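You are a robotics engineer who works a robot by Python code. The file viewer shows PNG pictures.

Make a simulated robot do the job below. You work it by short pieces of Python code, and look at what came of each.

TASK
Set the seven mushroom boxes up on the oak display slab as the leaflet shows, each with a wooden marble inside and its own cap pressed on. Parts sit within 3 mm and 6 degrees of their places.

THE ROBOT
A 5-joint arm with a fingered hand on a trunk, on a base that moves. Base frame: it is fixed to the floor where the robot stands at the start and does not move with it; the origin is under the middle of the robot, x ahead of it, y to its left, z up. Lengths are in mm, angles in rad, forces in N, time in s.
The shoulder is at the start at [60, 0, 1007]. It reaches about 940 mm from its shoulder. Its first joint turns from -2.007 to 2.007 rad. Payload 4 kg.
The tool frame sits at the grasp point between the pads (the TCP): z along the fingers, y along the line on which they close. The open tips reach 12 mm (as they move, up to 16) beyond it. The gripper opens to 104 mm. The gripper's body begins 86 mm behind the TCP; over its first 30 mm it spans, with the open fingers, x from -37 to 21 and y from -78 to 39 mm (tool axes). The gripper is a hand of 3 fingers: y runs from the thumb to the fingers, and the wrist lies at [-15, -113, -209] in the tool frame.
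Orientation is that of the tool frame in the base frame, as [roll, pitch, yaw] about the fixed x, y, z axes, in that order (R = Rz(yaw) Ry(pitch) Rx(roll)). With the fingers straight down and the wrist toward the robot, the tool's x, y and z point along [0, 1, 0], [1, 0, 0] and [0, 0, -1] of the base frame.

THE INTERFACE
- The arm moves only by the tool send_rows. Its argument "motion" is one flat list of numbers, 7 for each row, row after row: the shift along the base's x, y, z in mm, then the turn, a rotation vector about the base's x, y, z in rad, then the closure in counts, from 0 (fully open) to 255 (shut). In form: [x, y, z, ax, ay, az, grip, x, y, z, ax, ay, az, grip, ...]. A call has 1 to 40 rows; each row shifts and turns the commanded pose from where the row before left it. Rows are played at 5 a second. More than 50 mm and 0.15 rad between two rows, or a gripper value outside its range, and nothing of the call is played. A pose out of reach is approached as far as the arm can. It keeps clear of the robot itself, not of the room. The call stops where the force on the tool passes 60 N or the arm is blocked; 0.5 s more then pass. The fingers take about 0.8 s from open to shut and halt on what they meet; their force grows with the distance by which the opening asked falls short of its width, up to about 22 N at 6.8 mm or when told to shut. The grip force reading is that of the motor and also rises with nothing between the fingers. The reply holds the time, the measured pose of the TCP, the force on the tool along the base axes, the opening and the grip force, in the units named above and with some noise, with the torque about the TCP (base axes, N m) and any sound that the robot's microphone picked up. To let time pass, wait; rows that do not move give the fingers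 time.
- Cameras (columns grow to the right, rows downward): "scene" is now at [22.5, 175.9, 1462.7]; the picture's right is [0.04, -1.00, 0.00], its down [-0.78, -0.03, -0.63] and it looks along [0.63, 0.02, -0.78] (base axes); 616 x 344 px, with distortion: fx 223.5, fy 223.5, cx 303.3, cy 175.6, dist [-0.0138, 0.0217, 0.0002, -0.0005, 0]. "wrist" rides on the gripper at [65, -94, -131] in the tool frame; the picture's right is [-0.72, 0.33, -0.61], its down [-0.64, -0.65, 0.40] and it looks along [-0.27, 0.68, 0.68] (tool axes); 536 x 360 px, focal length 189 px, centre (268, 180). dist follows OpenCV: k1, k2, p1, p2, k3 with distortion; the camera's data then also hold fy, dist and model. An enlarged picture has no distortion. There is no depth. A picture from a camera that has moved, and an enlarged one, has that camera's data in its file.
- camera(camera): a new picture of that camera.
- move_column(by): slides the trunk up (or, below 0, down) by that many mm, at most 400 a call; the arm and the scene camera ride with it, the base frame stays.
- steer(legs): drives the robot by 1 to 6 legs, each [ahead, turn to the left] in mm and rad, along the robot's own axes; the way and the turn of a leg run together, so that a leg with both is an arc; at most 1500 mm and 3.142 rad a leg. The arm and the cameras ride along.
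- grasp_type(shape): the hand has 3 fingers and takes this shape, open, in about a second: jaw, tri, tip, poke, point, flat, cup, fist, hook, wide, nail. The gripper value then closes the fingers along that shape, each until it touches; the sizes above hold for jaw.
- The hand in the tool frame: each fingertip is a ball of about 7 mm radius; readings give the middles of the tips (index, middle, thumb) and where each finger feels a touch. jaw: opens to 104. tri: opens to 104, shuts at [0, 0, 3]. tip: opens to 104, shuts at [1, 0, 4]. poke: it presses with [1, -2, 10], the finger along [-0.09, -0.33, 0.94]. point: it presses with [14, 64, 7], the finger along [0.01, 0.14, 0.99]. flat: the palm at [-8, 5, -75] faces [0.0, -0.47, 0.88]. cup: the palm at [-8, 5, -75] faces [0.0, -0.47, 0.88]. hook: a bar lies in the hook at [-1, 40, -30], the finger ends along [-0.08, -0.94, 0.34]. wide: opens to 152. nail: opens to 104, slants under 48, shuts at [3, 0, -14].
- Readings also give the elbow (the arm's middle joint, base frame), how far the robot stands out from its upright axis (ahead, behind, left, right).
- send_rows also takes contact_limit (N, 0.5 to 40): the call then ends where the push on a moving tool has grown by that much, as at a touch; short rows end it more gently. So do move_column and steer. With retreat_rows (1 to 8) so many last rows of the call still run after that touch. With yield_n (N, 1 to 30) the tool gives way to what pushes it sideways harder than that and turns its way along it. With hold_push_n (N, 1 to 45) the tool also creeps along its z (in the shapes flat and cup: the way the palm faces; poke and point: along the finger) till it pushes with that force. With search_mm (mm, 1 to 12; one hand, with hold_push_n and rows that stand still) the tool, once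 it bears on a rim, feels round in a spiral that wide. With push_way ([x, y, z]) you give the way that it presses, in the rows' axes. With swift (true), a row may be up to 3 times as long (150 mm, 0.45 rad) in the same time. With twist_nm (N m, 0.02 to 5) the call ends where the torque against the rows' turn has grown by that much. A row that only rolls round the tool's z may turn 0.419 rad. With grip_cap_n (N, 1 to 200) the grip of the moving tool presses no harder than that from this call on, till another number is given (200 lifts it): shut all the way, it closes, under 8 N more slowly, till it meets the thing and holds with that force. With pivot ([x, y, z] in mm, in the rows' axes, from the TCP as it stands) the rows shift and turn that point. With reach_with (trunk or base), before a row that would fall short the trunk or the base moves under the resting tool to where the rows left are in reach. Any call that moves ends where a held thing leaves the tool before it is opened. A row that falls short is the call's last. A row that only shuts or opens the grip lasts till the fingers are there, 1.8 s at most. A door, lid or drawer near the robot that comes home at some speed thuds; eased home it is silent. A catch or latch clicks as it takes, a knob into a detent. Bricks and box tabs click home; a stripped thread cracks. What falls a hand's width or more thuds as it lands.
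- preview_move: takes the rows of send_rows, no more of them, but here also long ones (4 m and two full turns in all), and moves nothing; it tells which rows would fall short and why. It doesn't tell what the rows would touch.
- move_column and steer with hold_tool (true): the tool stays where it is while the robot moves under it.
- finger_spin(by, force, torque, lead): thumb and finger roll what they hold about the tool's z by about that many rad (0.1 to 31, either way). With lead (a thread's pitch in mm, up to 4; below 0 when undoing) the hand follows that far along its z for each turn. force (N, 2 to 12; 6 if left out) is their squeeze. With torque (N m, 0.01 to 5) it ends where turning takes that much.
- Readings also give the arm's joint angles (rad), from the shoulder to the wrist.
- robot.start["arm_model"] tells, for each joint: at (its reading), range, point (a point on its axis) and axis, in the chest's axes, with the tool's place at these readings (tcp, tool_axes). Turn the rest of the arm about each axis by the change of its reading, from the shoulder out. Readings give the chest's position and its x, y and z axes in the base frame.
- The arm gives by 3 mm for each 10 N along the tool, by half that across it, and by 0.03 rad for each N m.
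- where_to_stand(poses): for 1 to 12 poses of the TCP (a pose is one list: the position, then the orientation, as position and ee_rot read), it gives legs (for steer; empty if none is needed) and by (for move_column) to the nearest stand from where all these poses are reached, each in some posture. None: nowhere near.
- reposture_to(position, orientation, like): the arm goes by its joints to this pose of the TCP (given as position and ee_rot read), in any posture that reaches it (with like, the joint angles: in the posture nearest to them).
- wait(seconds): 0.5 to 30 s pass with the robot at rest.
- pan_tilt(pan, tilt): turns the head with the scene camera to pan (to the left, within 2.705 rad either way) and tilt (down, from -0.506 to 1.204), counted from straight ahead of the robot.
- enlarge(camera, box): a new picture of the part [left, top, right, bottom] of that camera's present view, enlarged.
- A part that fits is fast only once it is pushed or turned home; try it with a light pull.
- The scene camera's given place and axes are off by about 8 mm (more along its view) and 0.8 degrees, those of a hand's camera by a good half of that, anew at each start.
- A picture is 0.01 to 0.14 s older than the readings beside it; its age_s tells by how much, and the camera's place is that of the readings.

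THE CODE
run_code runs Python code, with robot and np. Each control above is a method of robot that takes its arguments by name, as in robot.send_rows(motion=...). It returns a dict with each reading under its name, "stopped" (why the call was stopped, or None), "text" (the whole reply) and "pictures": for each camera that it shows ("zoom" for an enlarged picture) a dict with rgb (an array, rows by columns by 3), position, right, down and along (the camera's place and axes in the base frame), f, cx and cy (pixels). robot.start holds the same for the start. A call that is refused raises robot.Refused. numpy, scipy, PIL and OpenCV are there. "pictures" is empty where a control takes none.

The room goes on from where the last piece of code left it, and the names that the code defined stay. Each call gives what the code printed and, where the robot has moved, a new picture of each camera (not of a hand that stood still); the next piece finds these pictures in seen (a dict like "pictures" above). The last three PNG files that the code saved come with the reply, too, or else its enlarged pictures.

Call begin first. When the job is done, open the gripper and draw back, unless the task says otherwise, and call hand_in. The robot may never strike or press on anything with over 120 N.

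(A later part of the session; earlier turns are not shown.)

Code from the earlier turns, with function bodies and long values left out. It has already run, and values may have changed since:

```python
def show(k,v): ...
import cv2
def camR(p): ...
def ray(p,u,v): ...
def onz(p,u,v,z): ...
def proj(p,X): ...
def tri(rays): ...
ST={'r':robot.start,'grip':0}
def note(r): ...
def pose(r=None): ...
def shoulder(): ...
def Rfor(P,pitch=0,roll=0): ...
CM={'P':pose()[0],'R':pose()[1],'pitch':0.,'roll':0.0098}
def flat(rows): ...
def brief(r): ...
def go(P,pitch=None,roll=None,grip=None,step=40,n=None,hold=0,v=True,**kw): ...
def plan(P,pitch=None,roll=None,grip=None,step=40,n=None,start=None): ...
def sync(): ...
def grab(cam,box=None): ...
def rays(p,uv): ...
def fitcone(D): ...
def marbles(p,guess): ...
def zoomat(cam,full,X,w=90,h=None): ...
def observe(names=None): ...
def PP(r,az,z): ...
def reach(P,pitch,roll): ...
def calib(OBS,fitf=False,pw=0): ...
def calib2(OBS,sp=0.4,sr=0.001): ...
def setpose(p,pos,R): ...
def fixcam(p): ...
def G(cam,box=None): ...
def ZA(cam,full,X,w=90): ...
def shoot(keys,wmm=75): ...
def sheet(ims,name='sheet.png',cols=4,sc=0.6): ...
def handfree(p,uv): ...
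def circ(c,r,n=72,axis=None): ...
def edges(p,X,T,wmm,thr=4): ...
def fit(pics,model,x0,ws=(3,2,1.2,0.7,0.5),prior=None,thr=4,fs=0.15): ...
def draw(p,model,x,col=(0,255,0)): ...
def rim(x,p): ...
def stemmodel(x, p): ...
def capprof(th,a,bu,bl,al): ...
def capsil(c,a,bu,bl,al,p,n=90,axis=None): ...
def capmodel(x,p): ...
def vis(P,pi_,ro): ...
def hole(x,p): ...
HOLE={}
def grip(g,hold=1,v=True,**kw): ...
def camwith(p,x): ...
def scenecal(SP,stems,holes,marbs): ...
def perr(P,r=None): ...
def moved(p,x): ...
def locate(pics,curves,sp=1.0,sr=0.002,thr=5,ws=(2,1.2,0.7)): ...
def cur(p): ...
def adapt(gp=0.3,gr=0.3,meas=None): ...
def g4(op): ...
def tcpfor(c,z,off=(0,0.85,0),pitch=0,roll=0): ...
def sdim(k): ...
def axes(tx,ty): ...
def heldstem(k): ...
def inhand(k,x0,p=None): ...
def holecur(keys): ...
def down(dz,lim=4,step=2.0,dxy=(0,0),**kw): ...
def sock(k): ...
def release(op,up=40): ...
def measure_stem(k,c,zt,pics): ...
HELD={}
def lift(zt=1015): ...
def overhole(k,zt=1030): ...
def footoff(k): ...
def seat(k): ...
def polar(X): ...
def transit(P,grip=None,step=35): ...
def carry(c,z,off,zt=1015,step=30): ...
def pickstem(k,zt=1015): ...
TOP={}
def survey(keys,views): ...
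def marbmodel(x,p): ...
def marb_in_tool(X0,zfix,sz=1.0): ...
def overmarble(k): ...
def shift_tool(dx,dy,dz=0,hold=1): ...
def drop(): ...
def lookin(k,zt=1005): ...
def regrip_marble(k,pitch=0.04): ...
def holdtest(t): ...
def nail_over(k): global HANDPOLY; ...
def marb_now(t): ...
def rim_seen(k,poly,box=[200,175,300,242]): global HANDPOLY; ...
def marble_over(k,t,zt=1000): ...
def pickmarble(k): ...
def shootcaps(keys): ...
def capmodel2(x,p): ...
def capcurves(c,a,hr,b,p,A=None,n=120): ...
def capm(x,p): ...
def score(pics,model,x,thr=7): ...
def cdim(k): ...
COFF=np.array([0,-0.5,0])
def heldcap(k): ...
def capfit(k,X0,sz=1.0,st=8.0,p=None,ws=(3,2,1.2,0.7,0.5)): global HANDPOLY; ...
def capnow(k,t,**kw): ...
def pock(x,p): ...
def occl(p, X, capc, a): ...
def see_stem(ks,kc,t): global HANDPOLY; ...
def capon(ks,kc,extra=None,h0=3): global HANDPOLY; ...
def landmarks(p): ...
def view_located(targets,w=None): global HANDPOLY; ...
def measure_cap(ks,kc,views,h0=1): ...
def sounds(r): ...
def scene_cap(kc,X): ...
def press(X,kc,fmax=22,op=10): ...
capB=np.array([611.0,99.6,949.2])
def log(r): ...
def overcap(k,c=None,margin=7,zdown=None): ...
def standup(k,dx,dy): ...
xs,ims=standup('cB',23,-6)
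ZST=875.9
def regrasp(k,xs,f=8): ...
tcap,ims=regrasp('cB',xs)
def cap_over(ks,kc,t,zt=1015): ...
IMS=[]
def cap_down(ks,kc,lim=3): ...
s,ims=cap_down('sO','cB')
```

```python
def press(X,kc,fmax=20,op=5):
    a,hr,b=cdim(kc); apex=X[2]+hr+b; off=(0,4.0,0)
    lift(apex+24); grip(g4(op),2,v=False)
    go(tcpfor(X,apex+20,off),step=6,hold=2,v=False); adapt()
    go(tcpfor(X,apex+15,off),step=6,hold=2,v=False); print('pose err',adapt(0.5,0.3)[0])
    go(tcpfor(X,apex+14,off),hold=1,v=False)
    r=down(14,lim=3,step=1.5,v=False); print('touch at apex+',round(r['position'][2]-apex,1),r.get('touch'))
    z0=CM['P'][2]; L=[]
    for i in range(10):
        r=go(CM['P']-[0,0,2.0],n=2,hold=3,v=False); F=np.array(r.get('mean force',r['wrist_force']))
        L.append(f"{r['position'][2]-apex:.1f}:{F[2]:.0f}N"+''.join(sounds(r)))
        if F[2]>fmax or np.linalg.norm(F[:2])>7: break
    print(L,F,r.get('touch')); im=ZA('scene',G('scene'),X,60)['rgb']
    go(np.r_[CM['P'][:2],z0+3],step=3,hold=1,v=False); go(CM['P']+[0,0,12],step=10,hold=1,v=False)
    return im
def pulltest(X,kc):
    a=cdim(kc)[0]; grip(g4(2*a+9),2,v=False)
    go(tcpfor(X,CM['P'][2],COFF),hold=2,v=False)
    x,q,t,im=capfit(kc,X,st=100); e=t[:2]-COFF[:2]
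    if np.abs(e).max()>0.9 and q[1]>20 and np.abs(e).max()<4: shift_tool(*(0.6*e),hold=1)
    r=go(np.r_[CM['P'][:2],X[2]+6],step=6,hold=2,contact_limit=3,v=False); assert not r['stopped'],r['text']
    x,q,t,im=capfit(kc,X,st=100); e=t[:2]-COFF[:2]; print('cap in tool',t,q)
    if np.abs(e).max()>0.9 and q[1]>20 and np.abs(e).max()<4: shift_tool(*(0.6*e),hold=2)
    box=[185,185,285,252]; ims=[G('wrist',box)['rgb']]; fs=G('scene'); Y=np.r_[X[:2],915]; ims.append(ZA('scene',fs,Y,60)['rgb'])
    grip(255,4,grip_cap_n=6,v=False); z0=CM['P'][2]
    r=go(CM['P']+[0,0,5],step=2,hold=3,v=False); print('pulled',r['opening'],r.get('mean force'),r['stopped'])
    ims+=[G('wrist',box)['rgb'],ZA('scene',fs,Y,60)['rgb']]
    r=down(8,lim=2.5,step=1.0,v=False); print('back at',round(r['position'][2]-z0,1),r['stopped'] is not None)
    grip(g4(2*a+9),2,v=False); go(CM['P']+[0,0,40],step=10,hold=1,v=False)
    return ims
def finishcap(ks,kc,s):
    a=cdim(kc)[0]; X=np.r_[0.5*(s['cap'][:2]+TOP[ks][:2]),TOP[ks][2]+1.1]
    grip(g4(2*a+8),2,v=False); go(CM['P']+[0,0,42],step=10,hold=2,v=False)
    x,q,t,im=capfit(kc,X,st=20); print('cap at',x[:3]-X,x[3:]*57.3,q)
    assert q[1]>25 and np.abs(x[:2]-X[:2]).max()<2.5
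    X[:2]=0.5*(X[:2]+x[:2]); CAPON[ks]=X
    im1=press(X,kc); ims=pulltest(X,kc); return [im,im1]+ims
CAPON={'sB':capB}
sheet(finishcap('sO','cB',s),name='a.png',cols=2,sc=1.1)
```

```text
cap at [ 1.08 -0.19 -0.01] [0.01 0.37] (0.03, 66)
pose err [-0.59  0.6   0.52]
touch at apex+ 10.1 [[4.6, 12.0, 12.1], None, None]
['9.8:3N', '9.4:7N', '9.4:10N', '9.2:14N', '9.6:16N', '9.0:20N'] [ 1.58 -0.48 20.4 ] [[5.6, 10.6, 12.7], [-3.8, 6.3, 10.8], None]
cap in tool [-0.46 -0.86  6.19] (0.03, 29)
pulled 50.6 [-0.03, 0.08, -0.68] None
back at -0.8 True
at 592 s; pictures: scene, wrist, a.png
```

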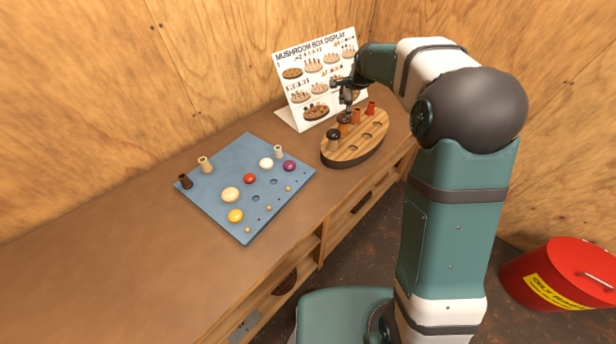

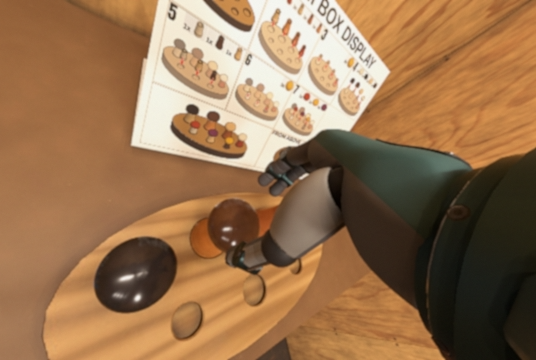

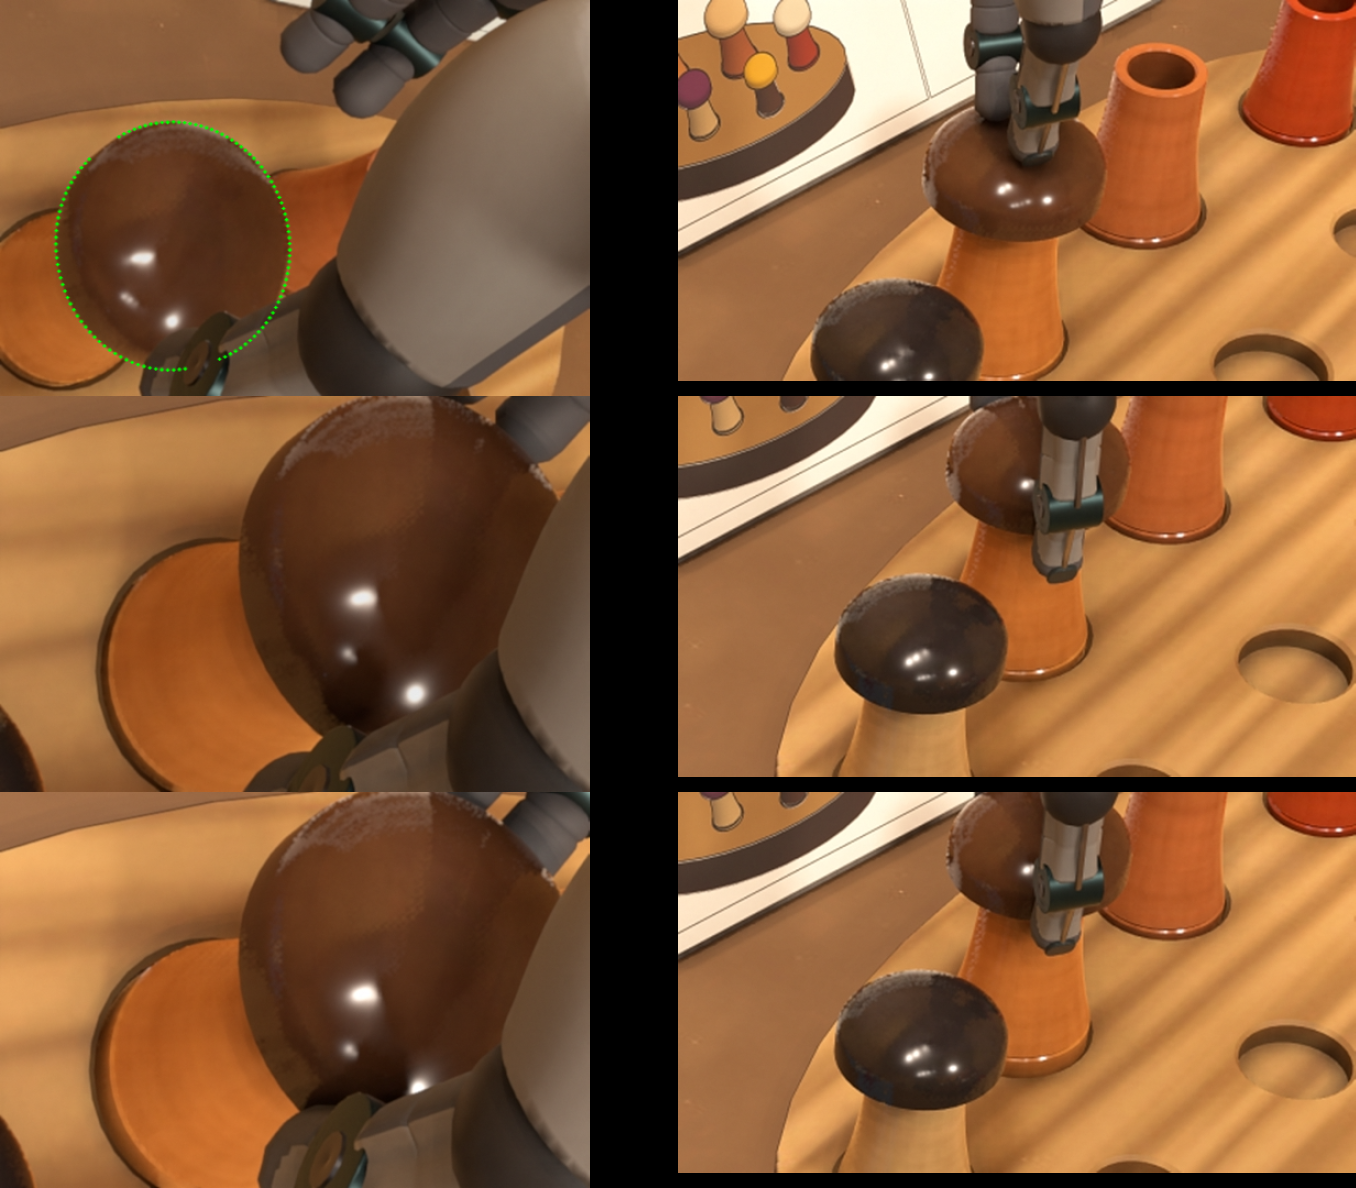

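```python
xs,ims=standup('cT',0,24)
tcap,im2=regrasp('cT',xs); sheet(ims[1:]+im2[1:],name='b.png',cols=2,sc=1.1)
```

```text
cap in tool [ 0.39  0.45 42.76] (0.03, 72) [ 0.5  -0.02  0.01]
cap in tool [ 1.57  0.55 16.21] (0.03, 42) [0.36 0.03 0.01]
cap in tool [ 0.66 -0.79 15.41] (0.02, 46) [-0.27 -0.81 -0.01]
touch [412.7, 426.9, 879.3] True [None, [-12.9, 37.9, 11.8], None]
down [-0.64 -0.88 10.22] (0.01, 41)
255 open 49.4 gf 5.0 [[8.5, 31.0, 3.4], [-8.7, 31.4, 4.2], [-0.2, -32.8, 2.2]] None [-0.5, 0.0, 1.8]
[[7.2, 26.3, 2.6], [-9.9, 27.9, 6.2], [-0.1, -27.1, 4.0]]
closed [-0.65  0.1  10.34] (0.01, 41)
lifted [-0.26 -0.08 10.34] (0.02, 48) 48.9 [414.6, 427.7, 892.8] None
stood at [427.9, 443.7, 885.4] plug 6.1 49.1 True
103.71634615384616 open 61.4 gf 0.1 [[9.1, 38.1, 3.2], [-7.5, 38.3, 4.2], [-0.1, -39.1, 2.7]] None [-0.8, 0.3, 0.5]
standing [428.67 443.54 874.73] [ 0.56 -0.35] (0.02, 47)
standing cap in tool [-0.2  -1.2   8.82] (0.02, 45)
touch [428.8, 446.1, 878.9] [None, [-13.1, 37.4, 11.5], None]
255 open 45.8 gf 8.5 [[8.7, 28.8, 4.6], [-7.8, 30.0, 4.5], [-0.2, -32.3, 2.3]] None [0.1, -0.4, 0.3]
[429.8, 445.7, 881.0] [[7.5, 23.9, 3.8], [-7.9, 25.1, 2.9], [-1.4, -26.8, 2.6]]
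closed [-0.45 -0.91  4.97] (0.01, 40) [-0.2   0.23]
[-0.55 -1.18  4.97] (0.01, 39) [-0.07  0.33] 45.5 8.0 None [[7.3, 23.7, 4.2], [-7.6, 25.3, 2.6], [-1.2, -27.2, 3.1]]
[-0.56 -1.17  4.97] (0.01, 42) [-0.1   0.29] 45.5 8.2 None [[8.2, 24.3, 4.0], [-8.8, 24.8, 2.9], [-0.8, -26.7, 2.9]]
[-0.14 -1.34  4.97] (0.01, 42) [0.05 0.35] 45.5 7.9 None [[7.9, 24.8, 2.6], [-8.4, 24.7, 3.2], [-0.2, -28.0, 3.5]]
[-0.37 -1.41  4.97] (0.01, 39) [0.12 0.42] 45.4 8.3 None [[8.2, 23.9, 2.6], [-7.3, 25.4, 2.3], [-0.7, -27.8, 3.9]]
at 619 s; pictures: scene, wrist, b.png
```

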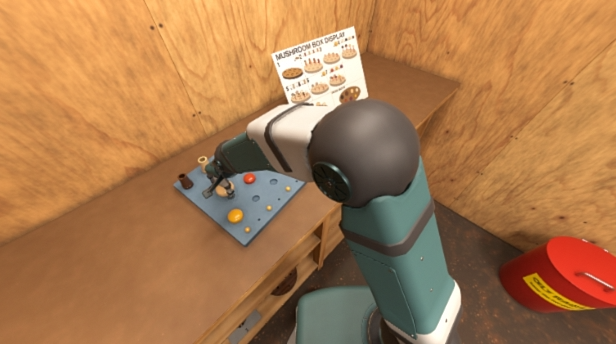

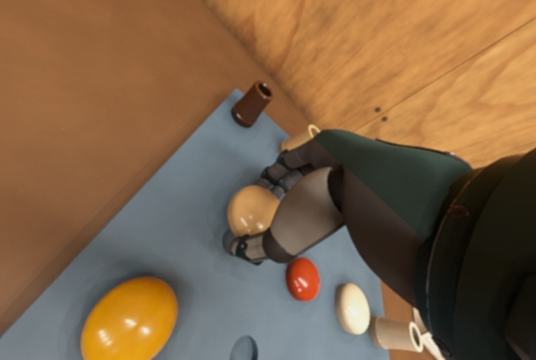

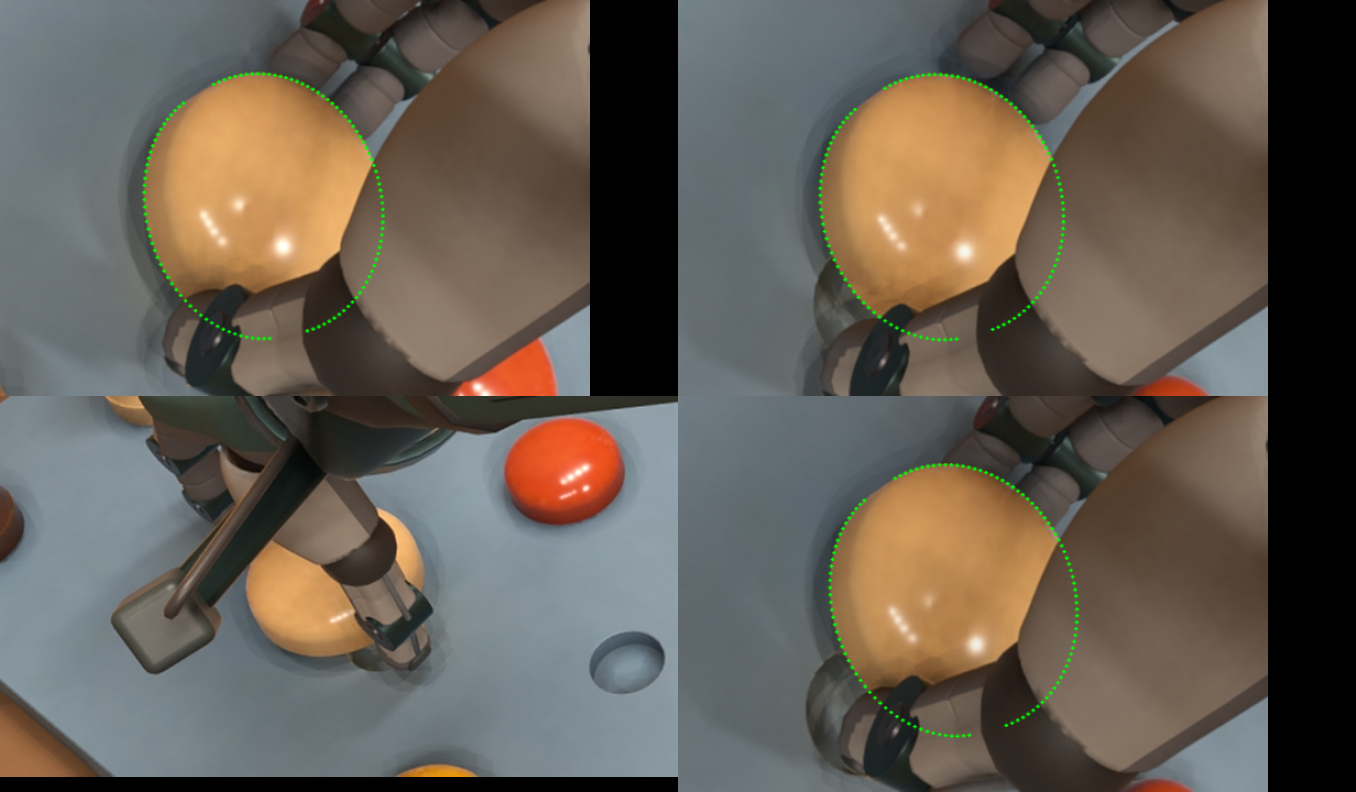

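```python
sheet(cap_over('sC','cT',tcap),name='a.png',cols=3,sc=0.95)
```

```text
h 39.0 tilt [0.36 0.42] t [-0.64 -1.13  4.97] (0.04, 34) rim-TOP [-0.77  0.78] (0.04, 24) rim-base [-0.29  0.38] (survey [0.62 0.19] ) (0.03, 71) 45.8
h 12.8 off [ 1.13 -1.19] base [-0.08  0.46] (0.04, 65) (0.02, 34) 44.4
h 12.9 off [ 1.09 -1.16] base [-0.06  0.46] (0.03, 65) (0.02, 35) 44.4
h 13.2 off [-0.08  0.03] base [0.41 0.75] (0.02, 69) (0.02, 33) 44.4
at 630 s; pictures: scene, wrist, a.png
```

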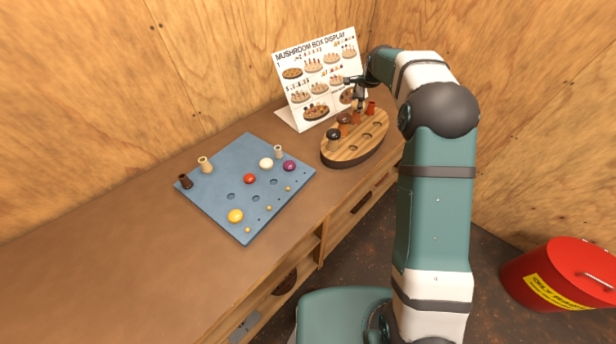

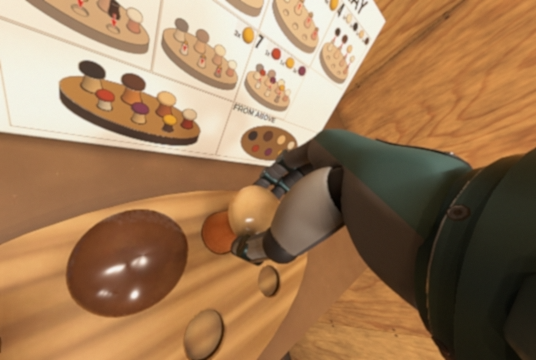

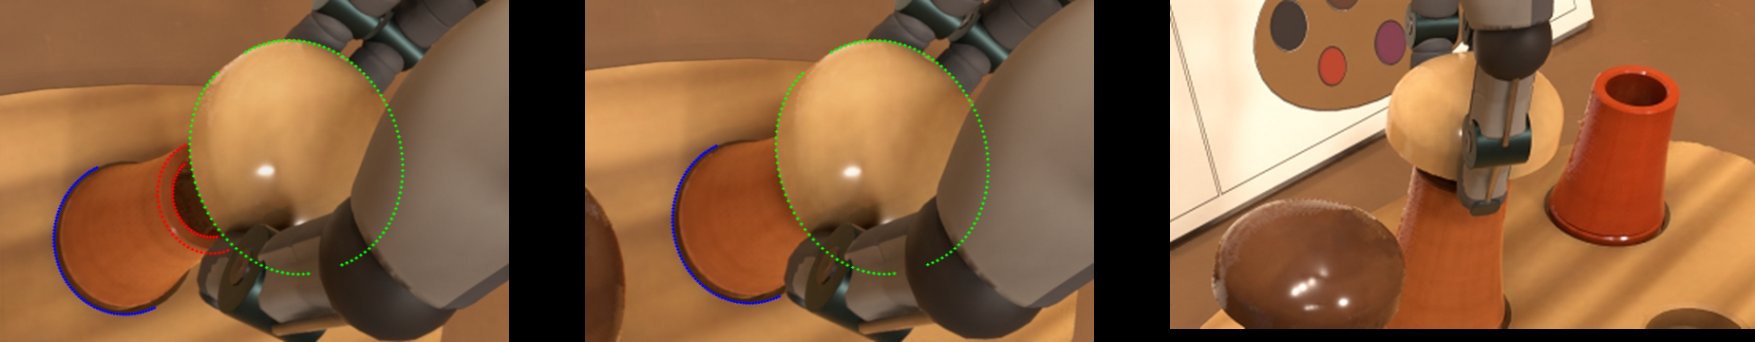

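```python
s,ims=cap_down('sC','cT'); sheet(ims,name='b.png',cols=2,sc=1.3)
```

```text
True ["stopped in row 12: the force on the tool changed by as much as was asked; the commanded pose now lies on the row's line, as far along as the tool got"]
h 1.8 t [-1.02 -1.16  4.97] (0.02, 36) tilt [0.45 0.11] F [0.2, -0.3, 1.4] 44.7 [[7.7, 24.0, 3.8], [-9.4, 24.4, 4.5], [-0.8, -27.9, 2.8]]
at 633 s; pictures: scene, wrist, b.png
```

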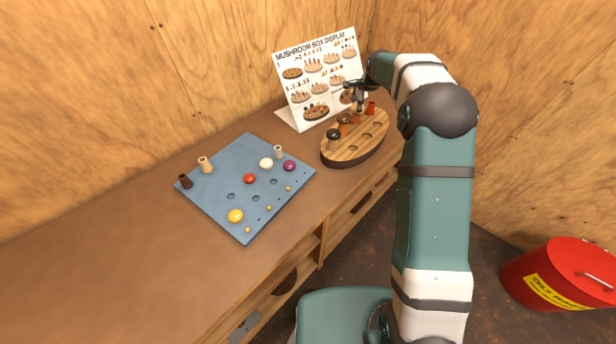

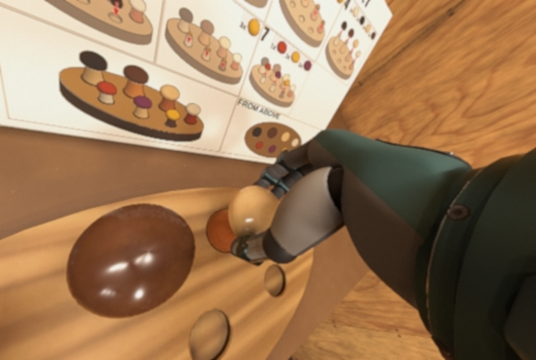

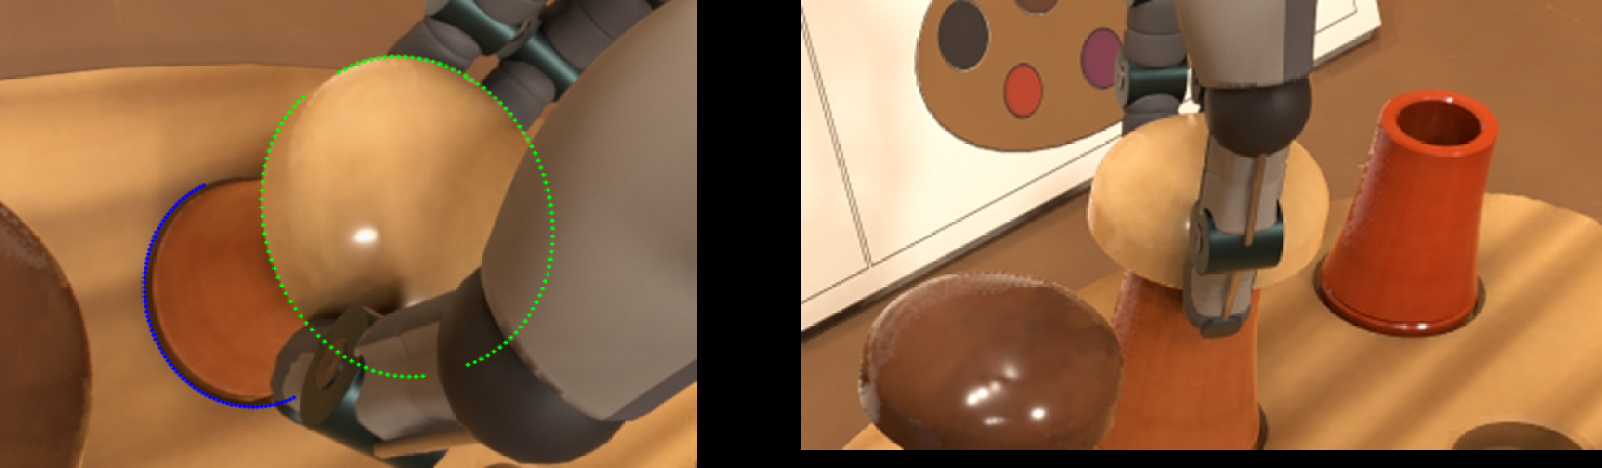

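```python
sheet(finishcap('sC','cT',s),name='a.png',cols=2,sc=1.1)
```

```text
cap at [0.34 0.09 0.01] [-0.02 -2.45] (0.03, 66)
pose err [-0.31 -0.89 -1.3 ]
touch at apex+ 10.1 [[4.1, 10.8, 12.6], [-3.9, 6.7, 11.0], None]
['10.3:5N', '10.5:8N', '8.4:11N', '8.4:12N', '10.4:17N', '10.0:19N', '10.0:23N'] [ 3.86  0.82 23.11] [[5.3, 11.7, 12.0], [-3.7, 7.4, 10.9], [-2.0, -13.6, 12.0]]
cap in tool [-0.03  0.71  5.26] (0.05, 30)
pulled 46.6 [0.1, 0.16, -0.67] None
back at -2.1 False
at 666 s; pictures: scene, wrist, a.png
```

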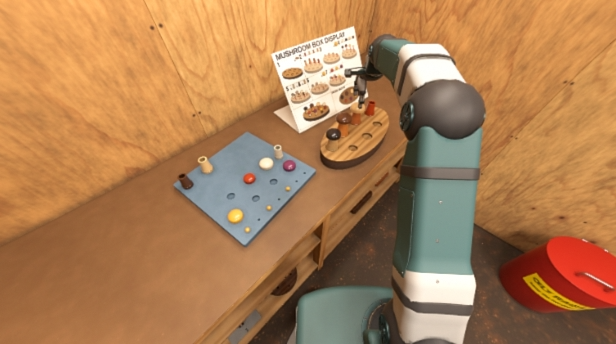

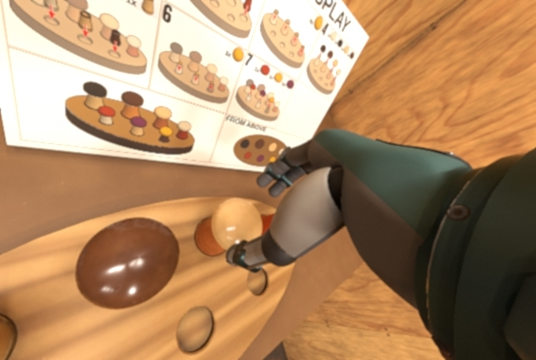

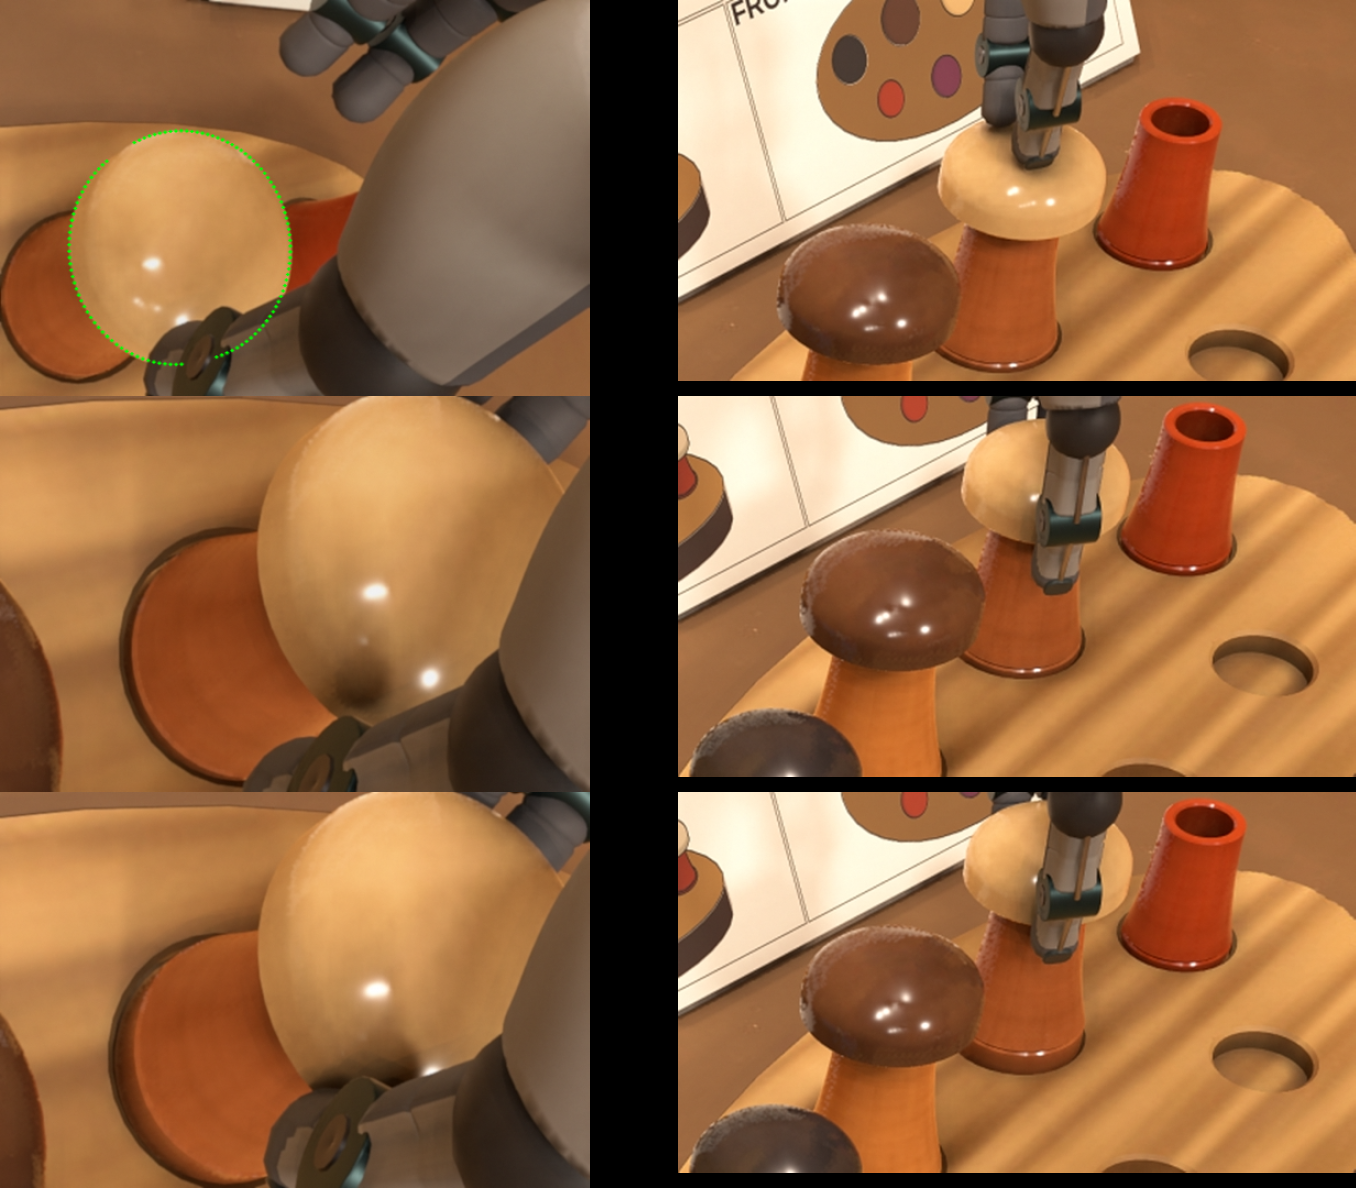

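```python
xs,ims=standup('cW',12,21)
tcap,im2=regrasp('cW',xs); sheet(ims[1:]+im2[1:],name='b.png',cols=2,sc=1.1)
```

```text
cap in tool [-0.2 -0.7 40.4] (0.02, 66) [-0.17  0.75  0.01]
cap in tool [ 1.33 -0.77 16.51] (0.03, 59) [0.65 0.26 0.01]
cap in tool [-0.01 -0.85 16.94] (0.04, 57) [-0.31  0.47  0.02]
touch [546.5, 332.5, 880.5] True [None, [-12.9, 35.0, 11.4], [3.9, -40.1, 12.4]]
down [-0.58 -1.43 10.72] (0.03, 42)
255 open 43.4 gf 5.1 [[7.8, 27.2, 4.1], [-9.7, 27.8, 4.4], [0.8, -30.5, 2.8]] None [-0.4, 0.7, 0.0]
[[7.4, 22.4, 3.8], [-6.9, 23.5, 4.5], [0.0, -26.0, 3.8]]
closed [-0.74 -1.02  9.8 ] (0.02, 40)
lifted [-0.79 -1.18  9.8 ] (0.02, 46) 43.7 [545.1, 332.2, 892.3] None
stood at [557.8, 352.1, 885.5] plug 5.0 43.8 True
118.42788461538461 open 54.8 gf 0.2 [[8.9, 34.4, 4.3], [-7.7, 35.3, 3.8], [-0.1, -36.4, 3.4]] None [1.0, 0.5, 0.0]
standing [557.7  351.01 875.6 ] [ 0.02 -0.26] (0.01, 47)
standing cap in tool [-0.72 -1.07  9.07] (0.01, 46)
touch [557.7, 351.2, 879.5] [None, None, [3.3, -40.0, 12.3]]
255 open 41.9 gf 8.1 [[8.3, 26.9, 4.0], [-8.9, 28.2, 3.8], [-0.1, -29.5, 2.8]] None [-0.1, 0.5, -0.2]
[558.2, 352.9, 880.7] [[7.2, 22.0, 3.5], [-8.1, 23.1, 2.9], [-0.9, -24.1, 1.9]]
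closed [-0.96  0.09  4.7 ] (0.01, 42) [0.33 0.43]
[-0.93 -0.18  4.7 ] (0.02, 41) [0.75 0.72] 41.3 8.3 None [[6.9, 22.8, 2.5], [-7.9, 22.6, 2.6], [-1.1, -24.2, 2.0]]
[-0.95 -0.17  4.7 ] (0.02, 41) [0.6  0.72] 41.3 8.2 None [[5.9, 22.6, 2.9], [-7.8, 22.6, 3.7], [-0.7, -23.4, 1.5]]
[-0.95 -0.16  4.7 ] (0.02, 42) [0.67 0.66] 41.3 8.2 None [[7.1, 22.5, 3.5], [-8.2, 23.0, 3.2], [-1.5, -24.3, 2.5]]
[-0.92 -0.17  4.7 ] (0.02, 42) [0.84 0.76] 41.3 7.5 None [[7.0, 22.4, 2.9], [-8.2, 22.7, 3.5], [-1.2, -24.3, 1.9]]
at 692 s; pictures: scene, wrist, b.png
```

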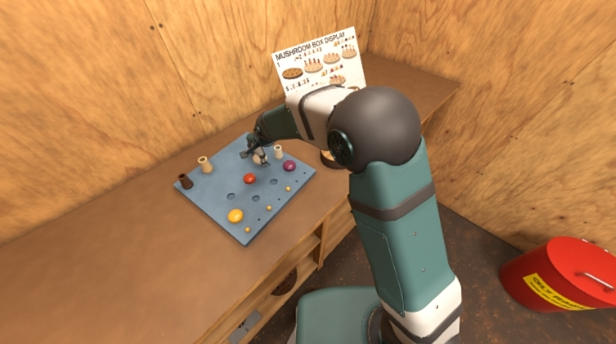

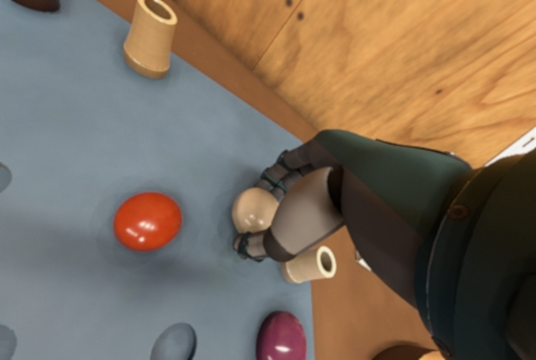

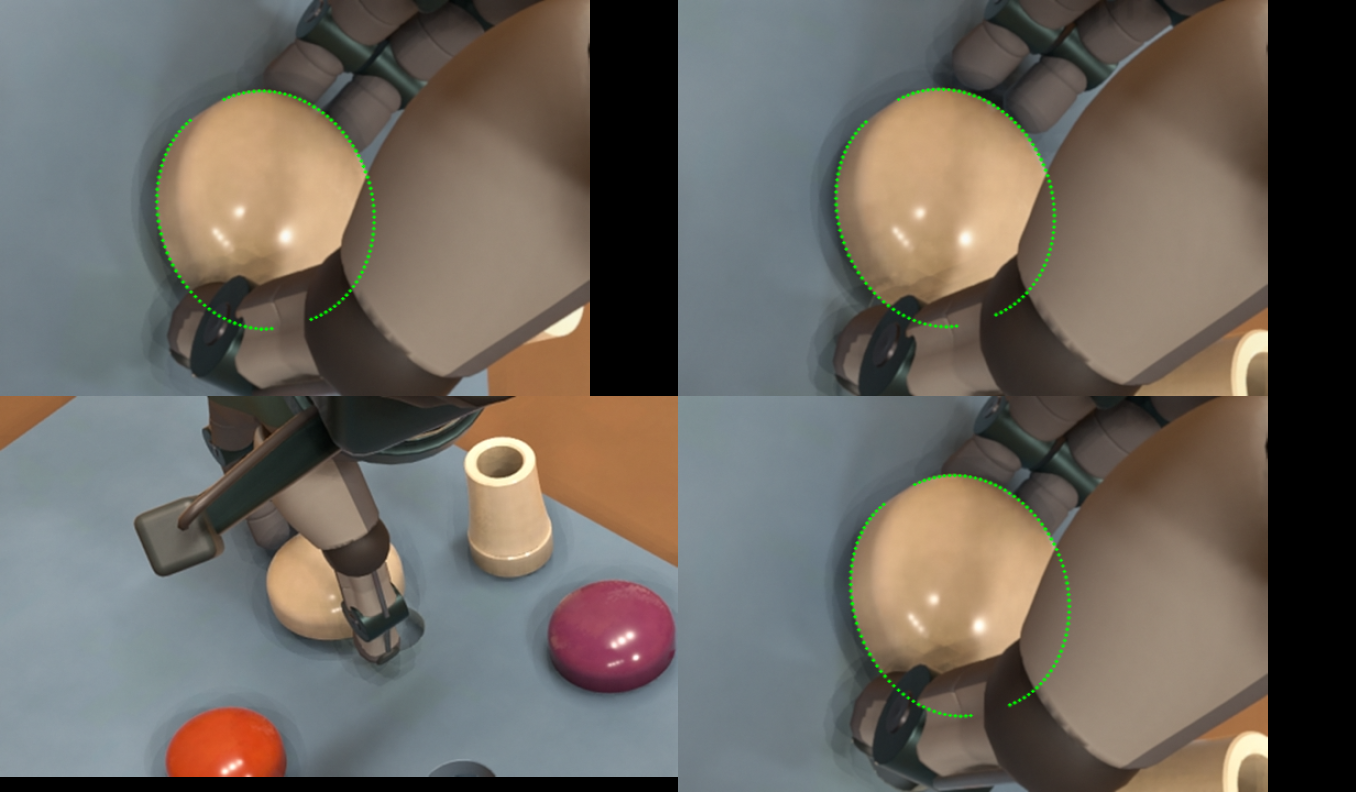

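```python
ims=cap_over('sR','cW',tcap)
if np.linalg.norm(HELD['e'])<1.3:
    s,im2=cap_down('sR','cW'); ims=ims[:2]+im2
sheet(ims,name='a.png',cols=2,sc=1.1)
```

```text
h 40.6 tilt [-1.16  0.  ] t [-0.75 -0.19  4.7 ] (0.02, 38) rim-TOP [-0.36  0.44] (0.08, 38) rim-base [-0.88  0.34] (survey [-0.38  0.21] ) (0.02, 76) 40.4
h 12.4 off [-1.58  0.06] base [ 0.29 -0.12] (0.02, 63) (0.02, 38) 40.4
h 12.7 off [ 0.34 -0.88] base [0.11 0.63] (0.02, 70) (0.02, 38) 40.4
h 12.1 off [0.45 0.13] base [ 0.33 -0.29] (0.03, 66) (0.02, 38) 40.4
True ["stopped in row 12: the force on the tool changed by as much as was asked; the commanded pose now lies on the row's line, as far along as the tool got"]
h 1.7 t [-1.26  0.61  4.7 ] (0.01, 40) tilt [ 0.05 -1.  ] F [0.0, -0.1, -0.7] 40.4 [[8.1, 22.2, 3.8], [-7.9, 21.4, 3.4], [-0.6, -23.9, 1.9]]
at 707 s; pictures: scene, wrist, a.png
```

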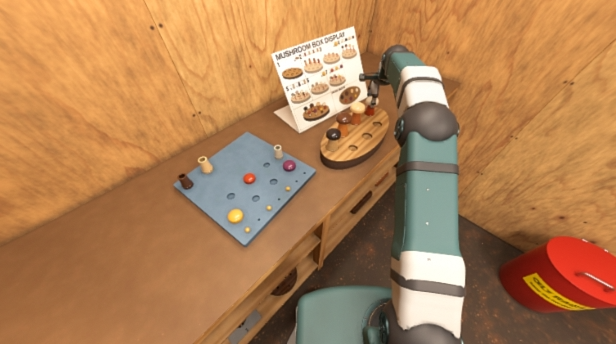

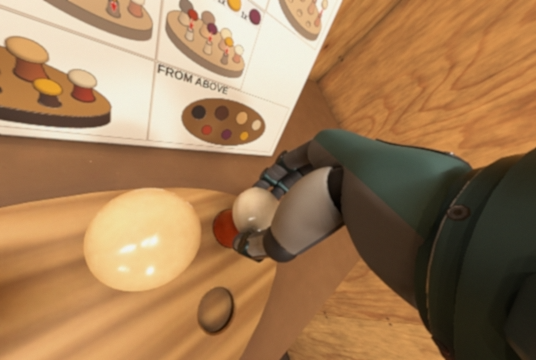

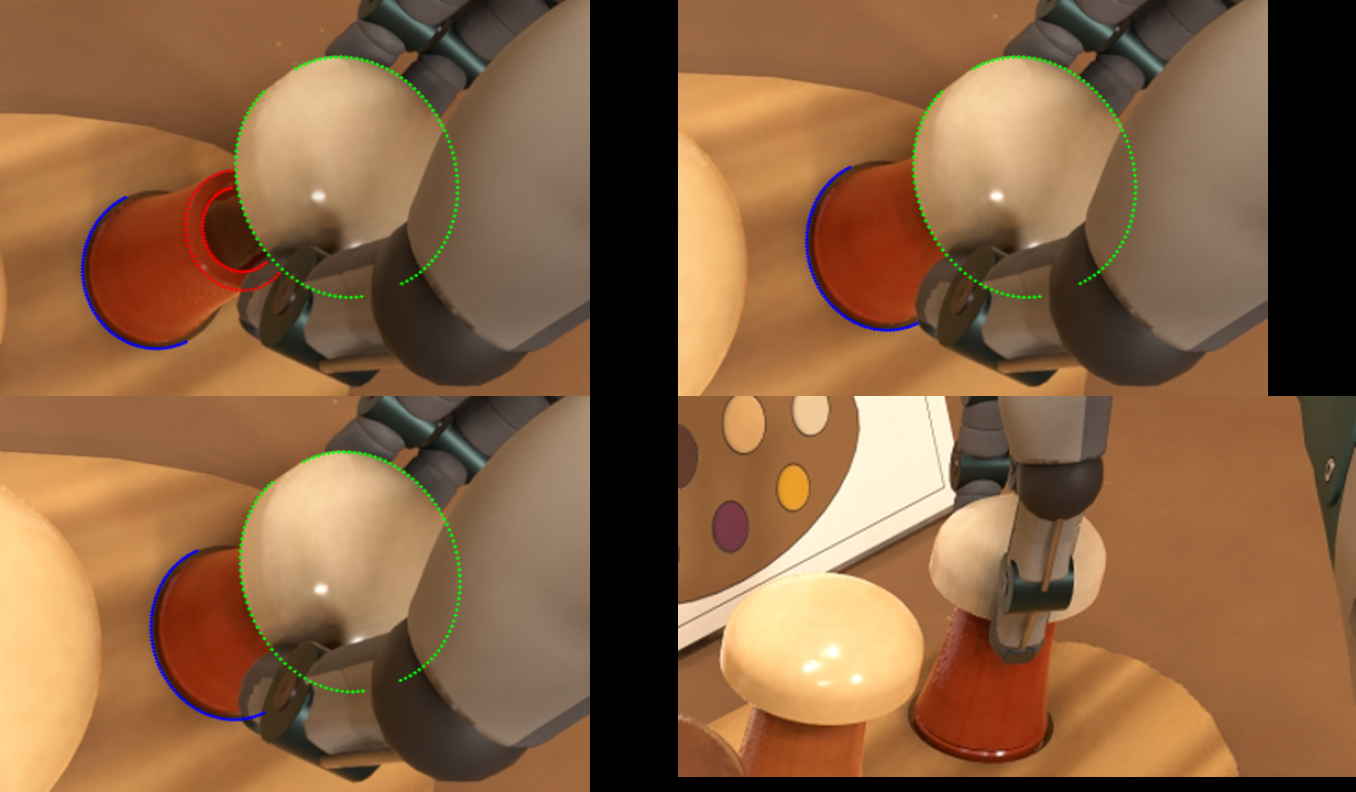

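```python
sheet(finishcap('sR','cW',s),name='b.png',cols=2,sc=1.1)
```

```text
cap at [-0.19  0.13  0.01] [-0.2  -1.25] (0.02, 77)
pose err [-0.09  0.77 -1.4 ]
touch at apex+ 10.2 [None, [-3.7, 7.5, 11.6], None]
['10.1:4N', '10.0:4N', '10.0:8N', '9.8:11N', '10.0:13N', '10.3:17N', '10.4:19N', '10.6:20N'] [ 3.12  0.64 20.35] [[4.6, 11.5, 12.0], [-4.2, 7.2, 10.8], None]
cap in tool [ 0.39 -0.39  7.57] (0.02, 36)
pulled 41.4 [0.03, -0.4, -0.17] None
back at 1.2 True
at 739 s; pictures: scene, wrist, b.png
```

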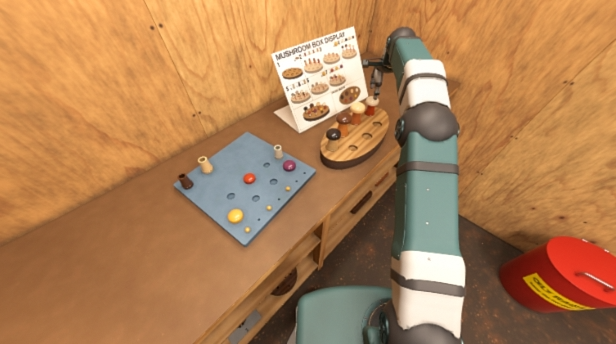

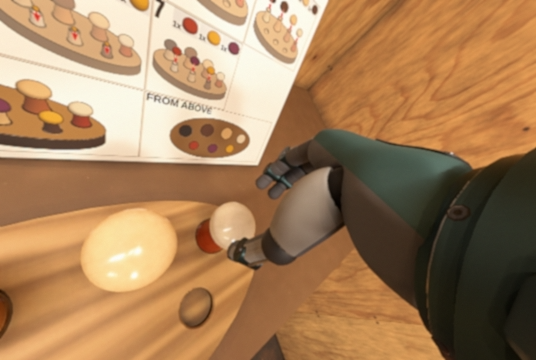

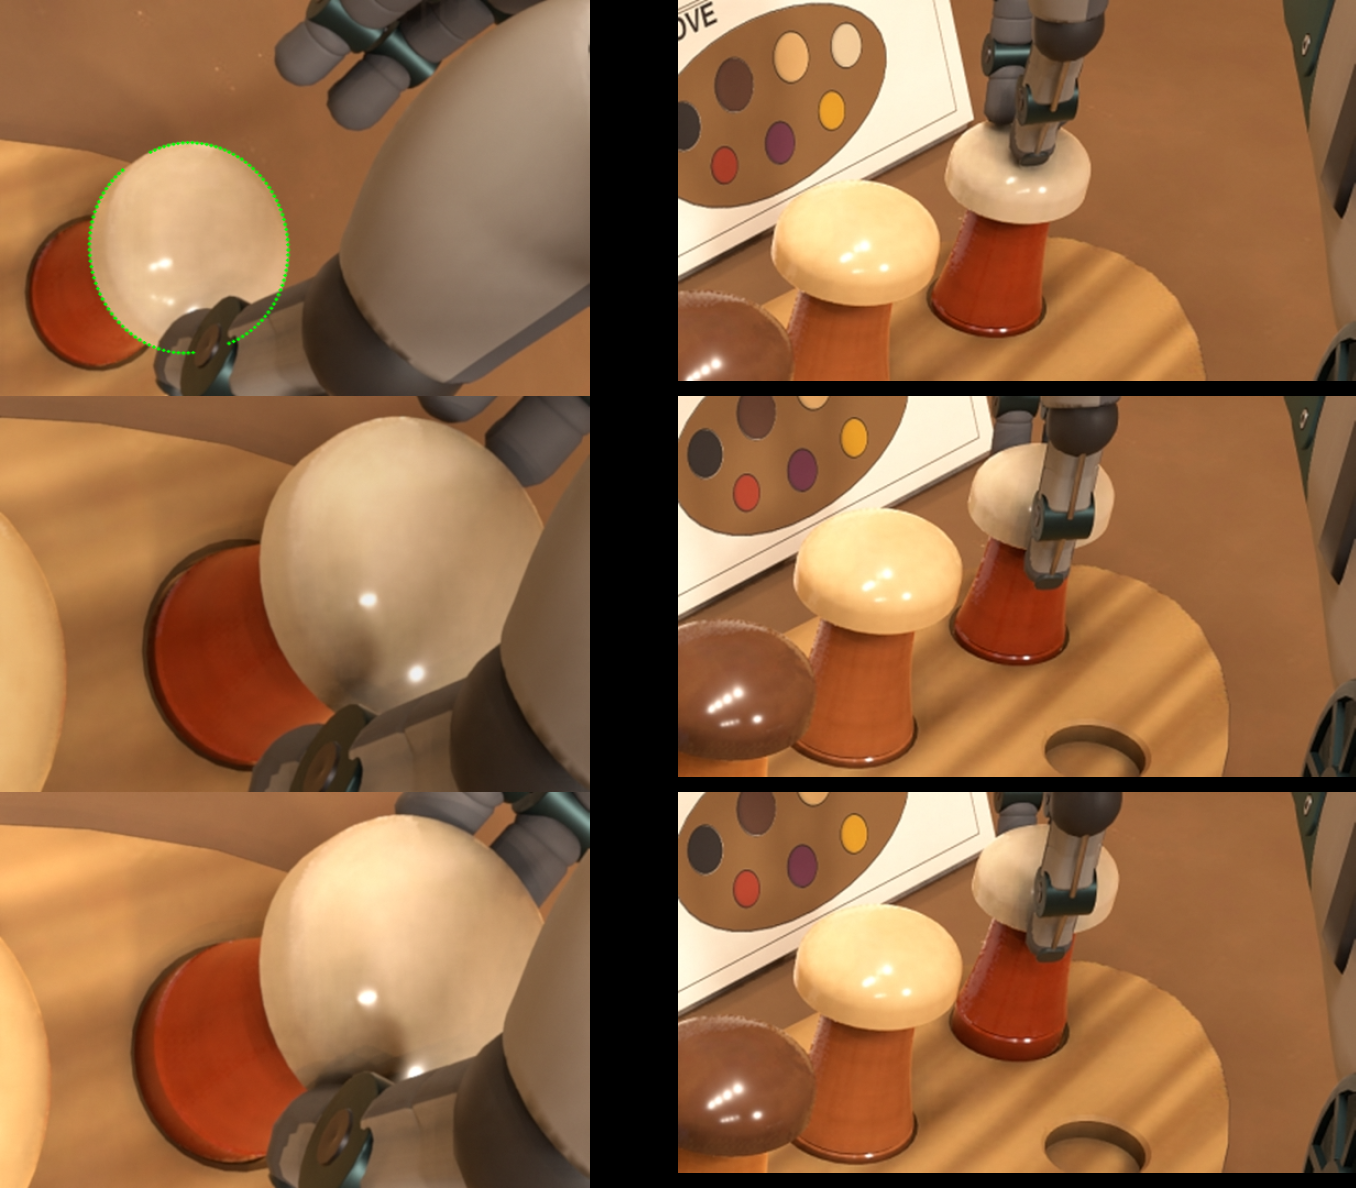

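```python
lift(1005); transit(PP(600,0.45,1005))
ims=[];FP={}
for op in (20,34,50):
    r=grip(g4(op),2); p=G('wrist',[235,135,325,210]); FP[op]=p; T,Rt=p['tool']; im=cv2.resize(p['rgb'],None,fx=1.6,fy=1.6,interpolation=cv2.INTER_CUBIC)
    for y in range(10,71,10):
        for zz in range(-50,11,10):
            u,v=proj(p,T+Rt@[16,y,zz])[0]*1.6+0.3; cv2.circle(im,(int(u),int(v)),2,(0,255,0) if (y!=40 and zz!=0) else (255,0,0),-1)
    ims.append(im)
sheet(ims,name='a.png',cols=2,sc=1)
```

```text
205.96153846153845 open 20.2 gf 0.0 [[8.2, 17.3, 4.2], [-8.9, 17.2, 4.2], [1.1, -18.2, 2.5]] None [0.3, 0.1, 0.3]
171.6346153846154 open 33.2 gf 0.1 [[8.9, 23.6, 4.2], [-9.1, 24.0, 4.0], [-0.6, -25.4, 3.3]] None [0.8, -0.3, 0.3]
132.40384615384613 open 48.6 gf 0.1 [[8.5, 31.4, 4.4], [-8.5, 32.9, 4.5], [-0.7, -33.5, 2.6]] None [-0.5, -0.1, -0.8]
at 747 s; pictures: scene, wrist, a.png
```

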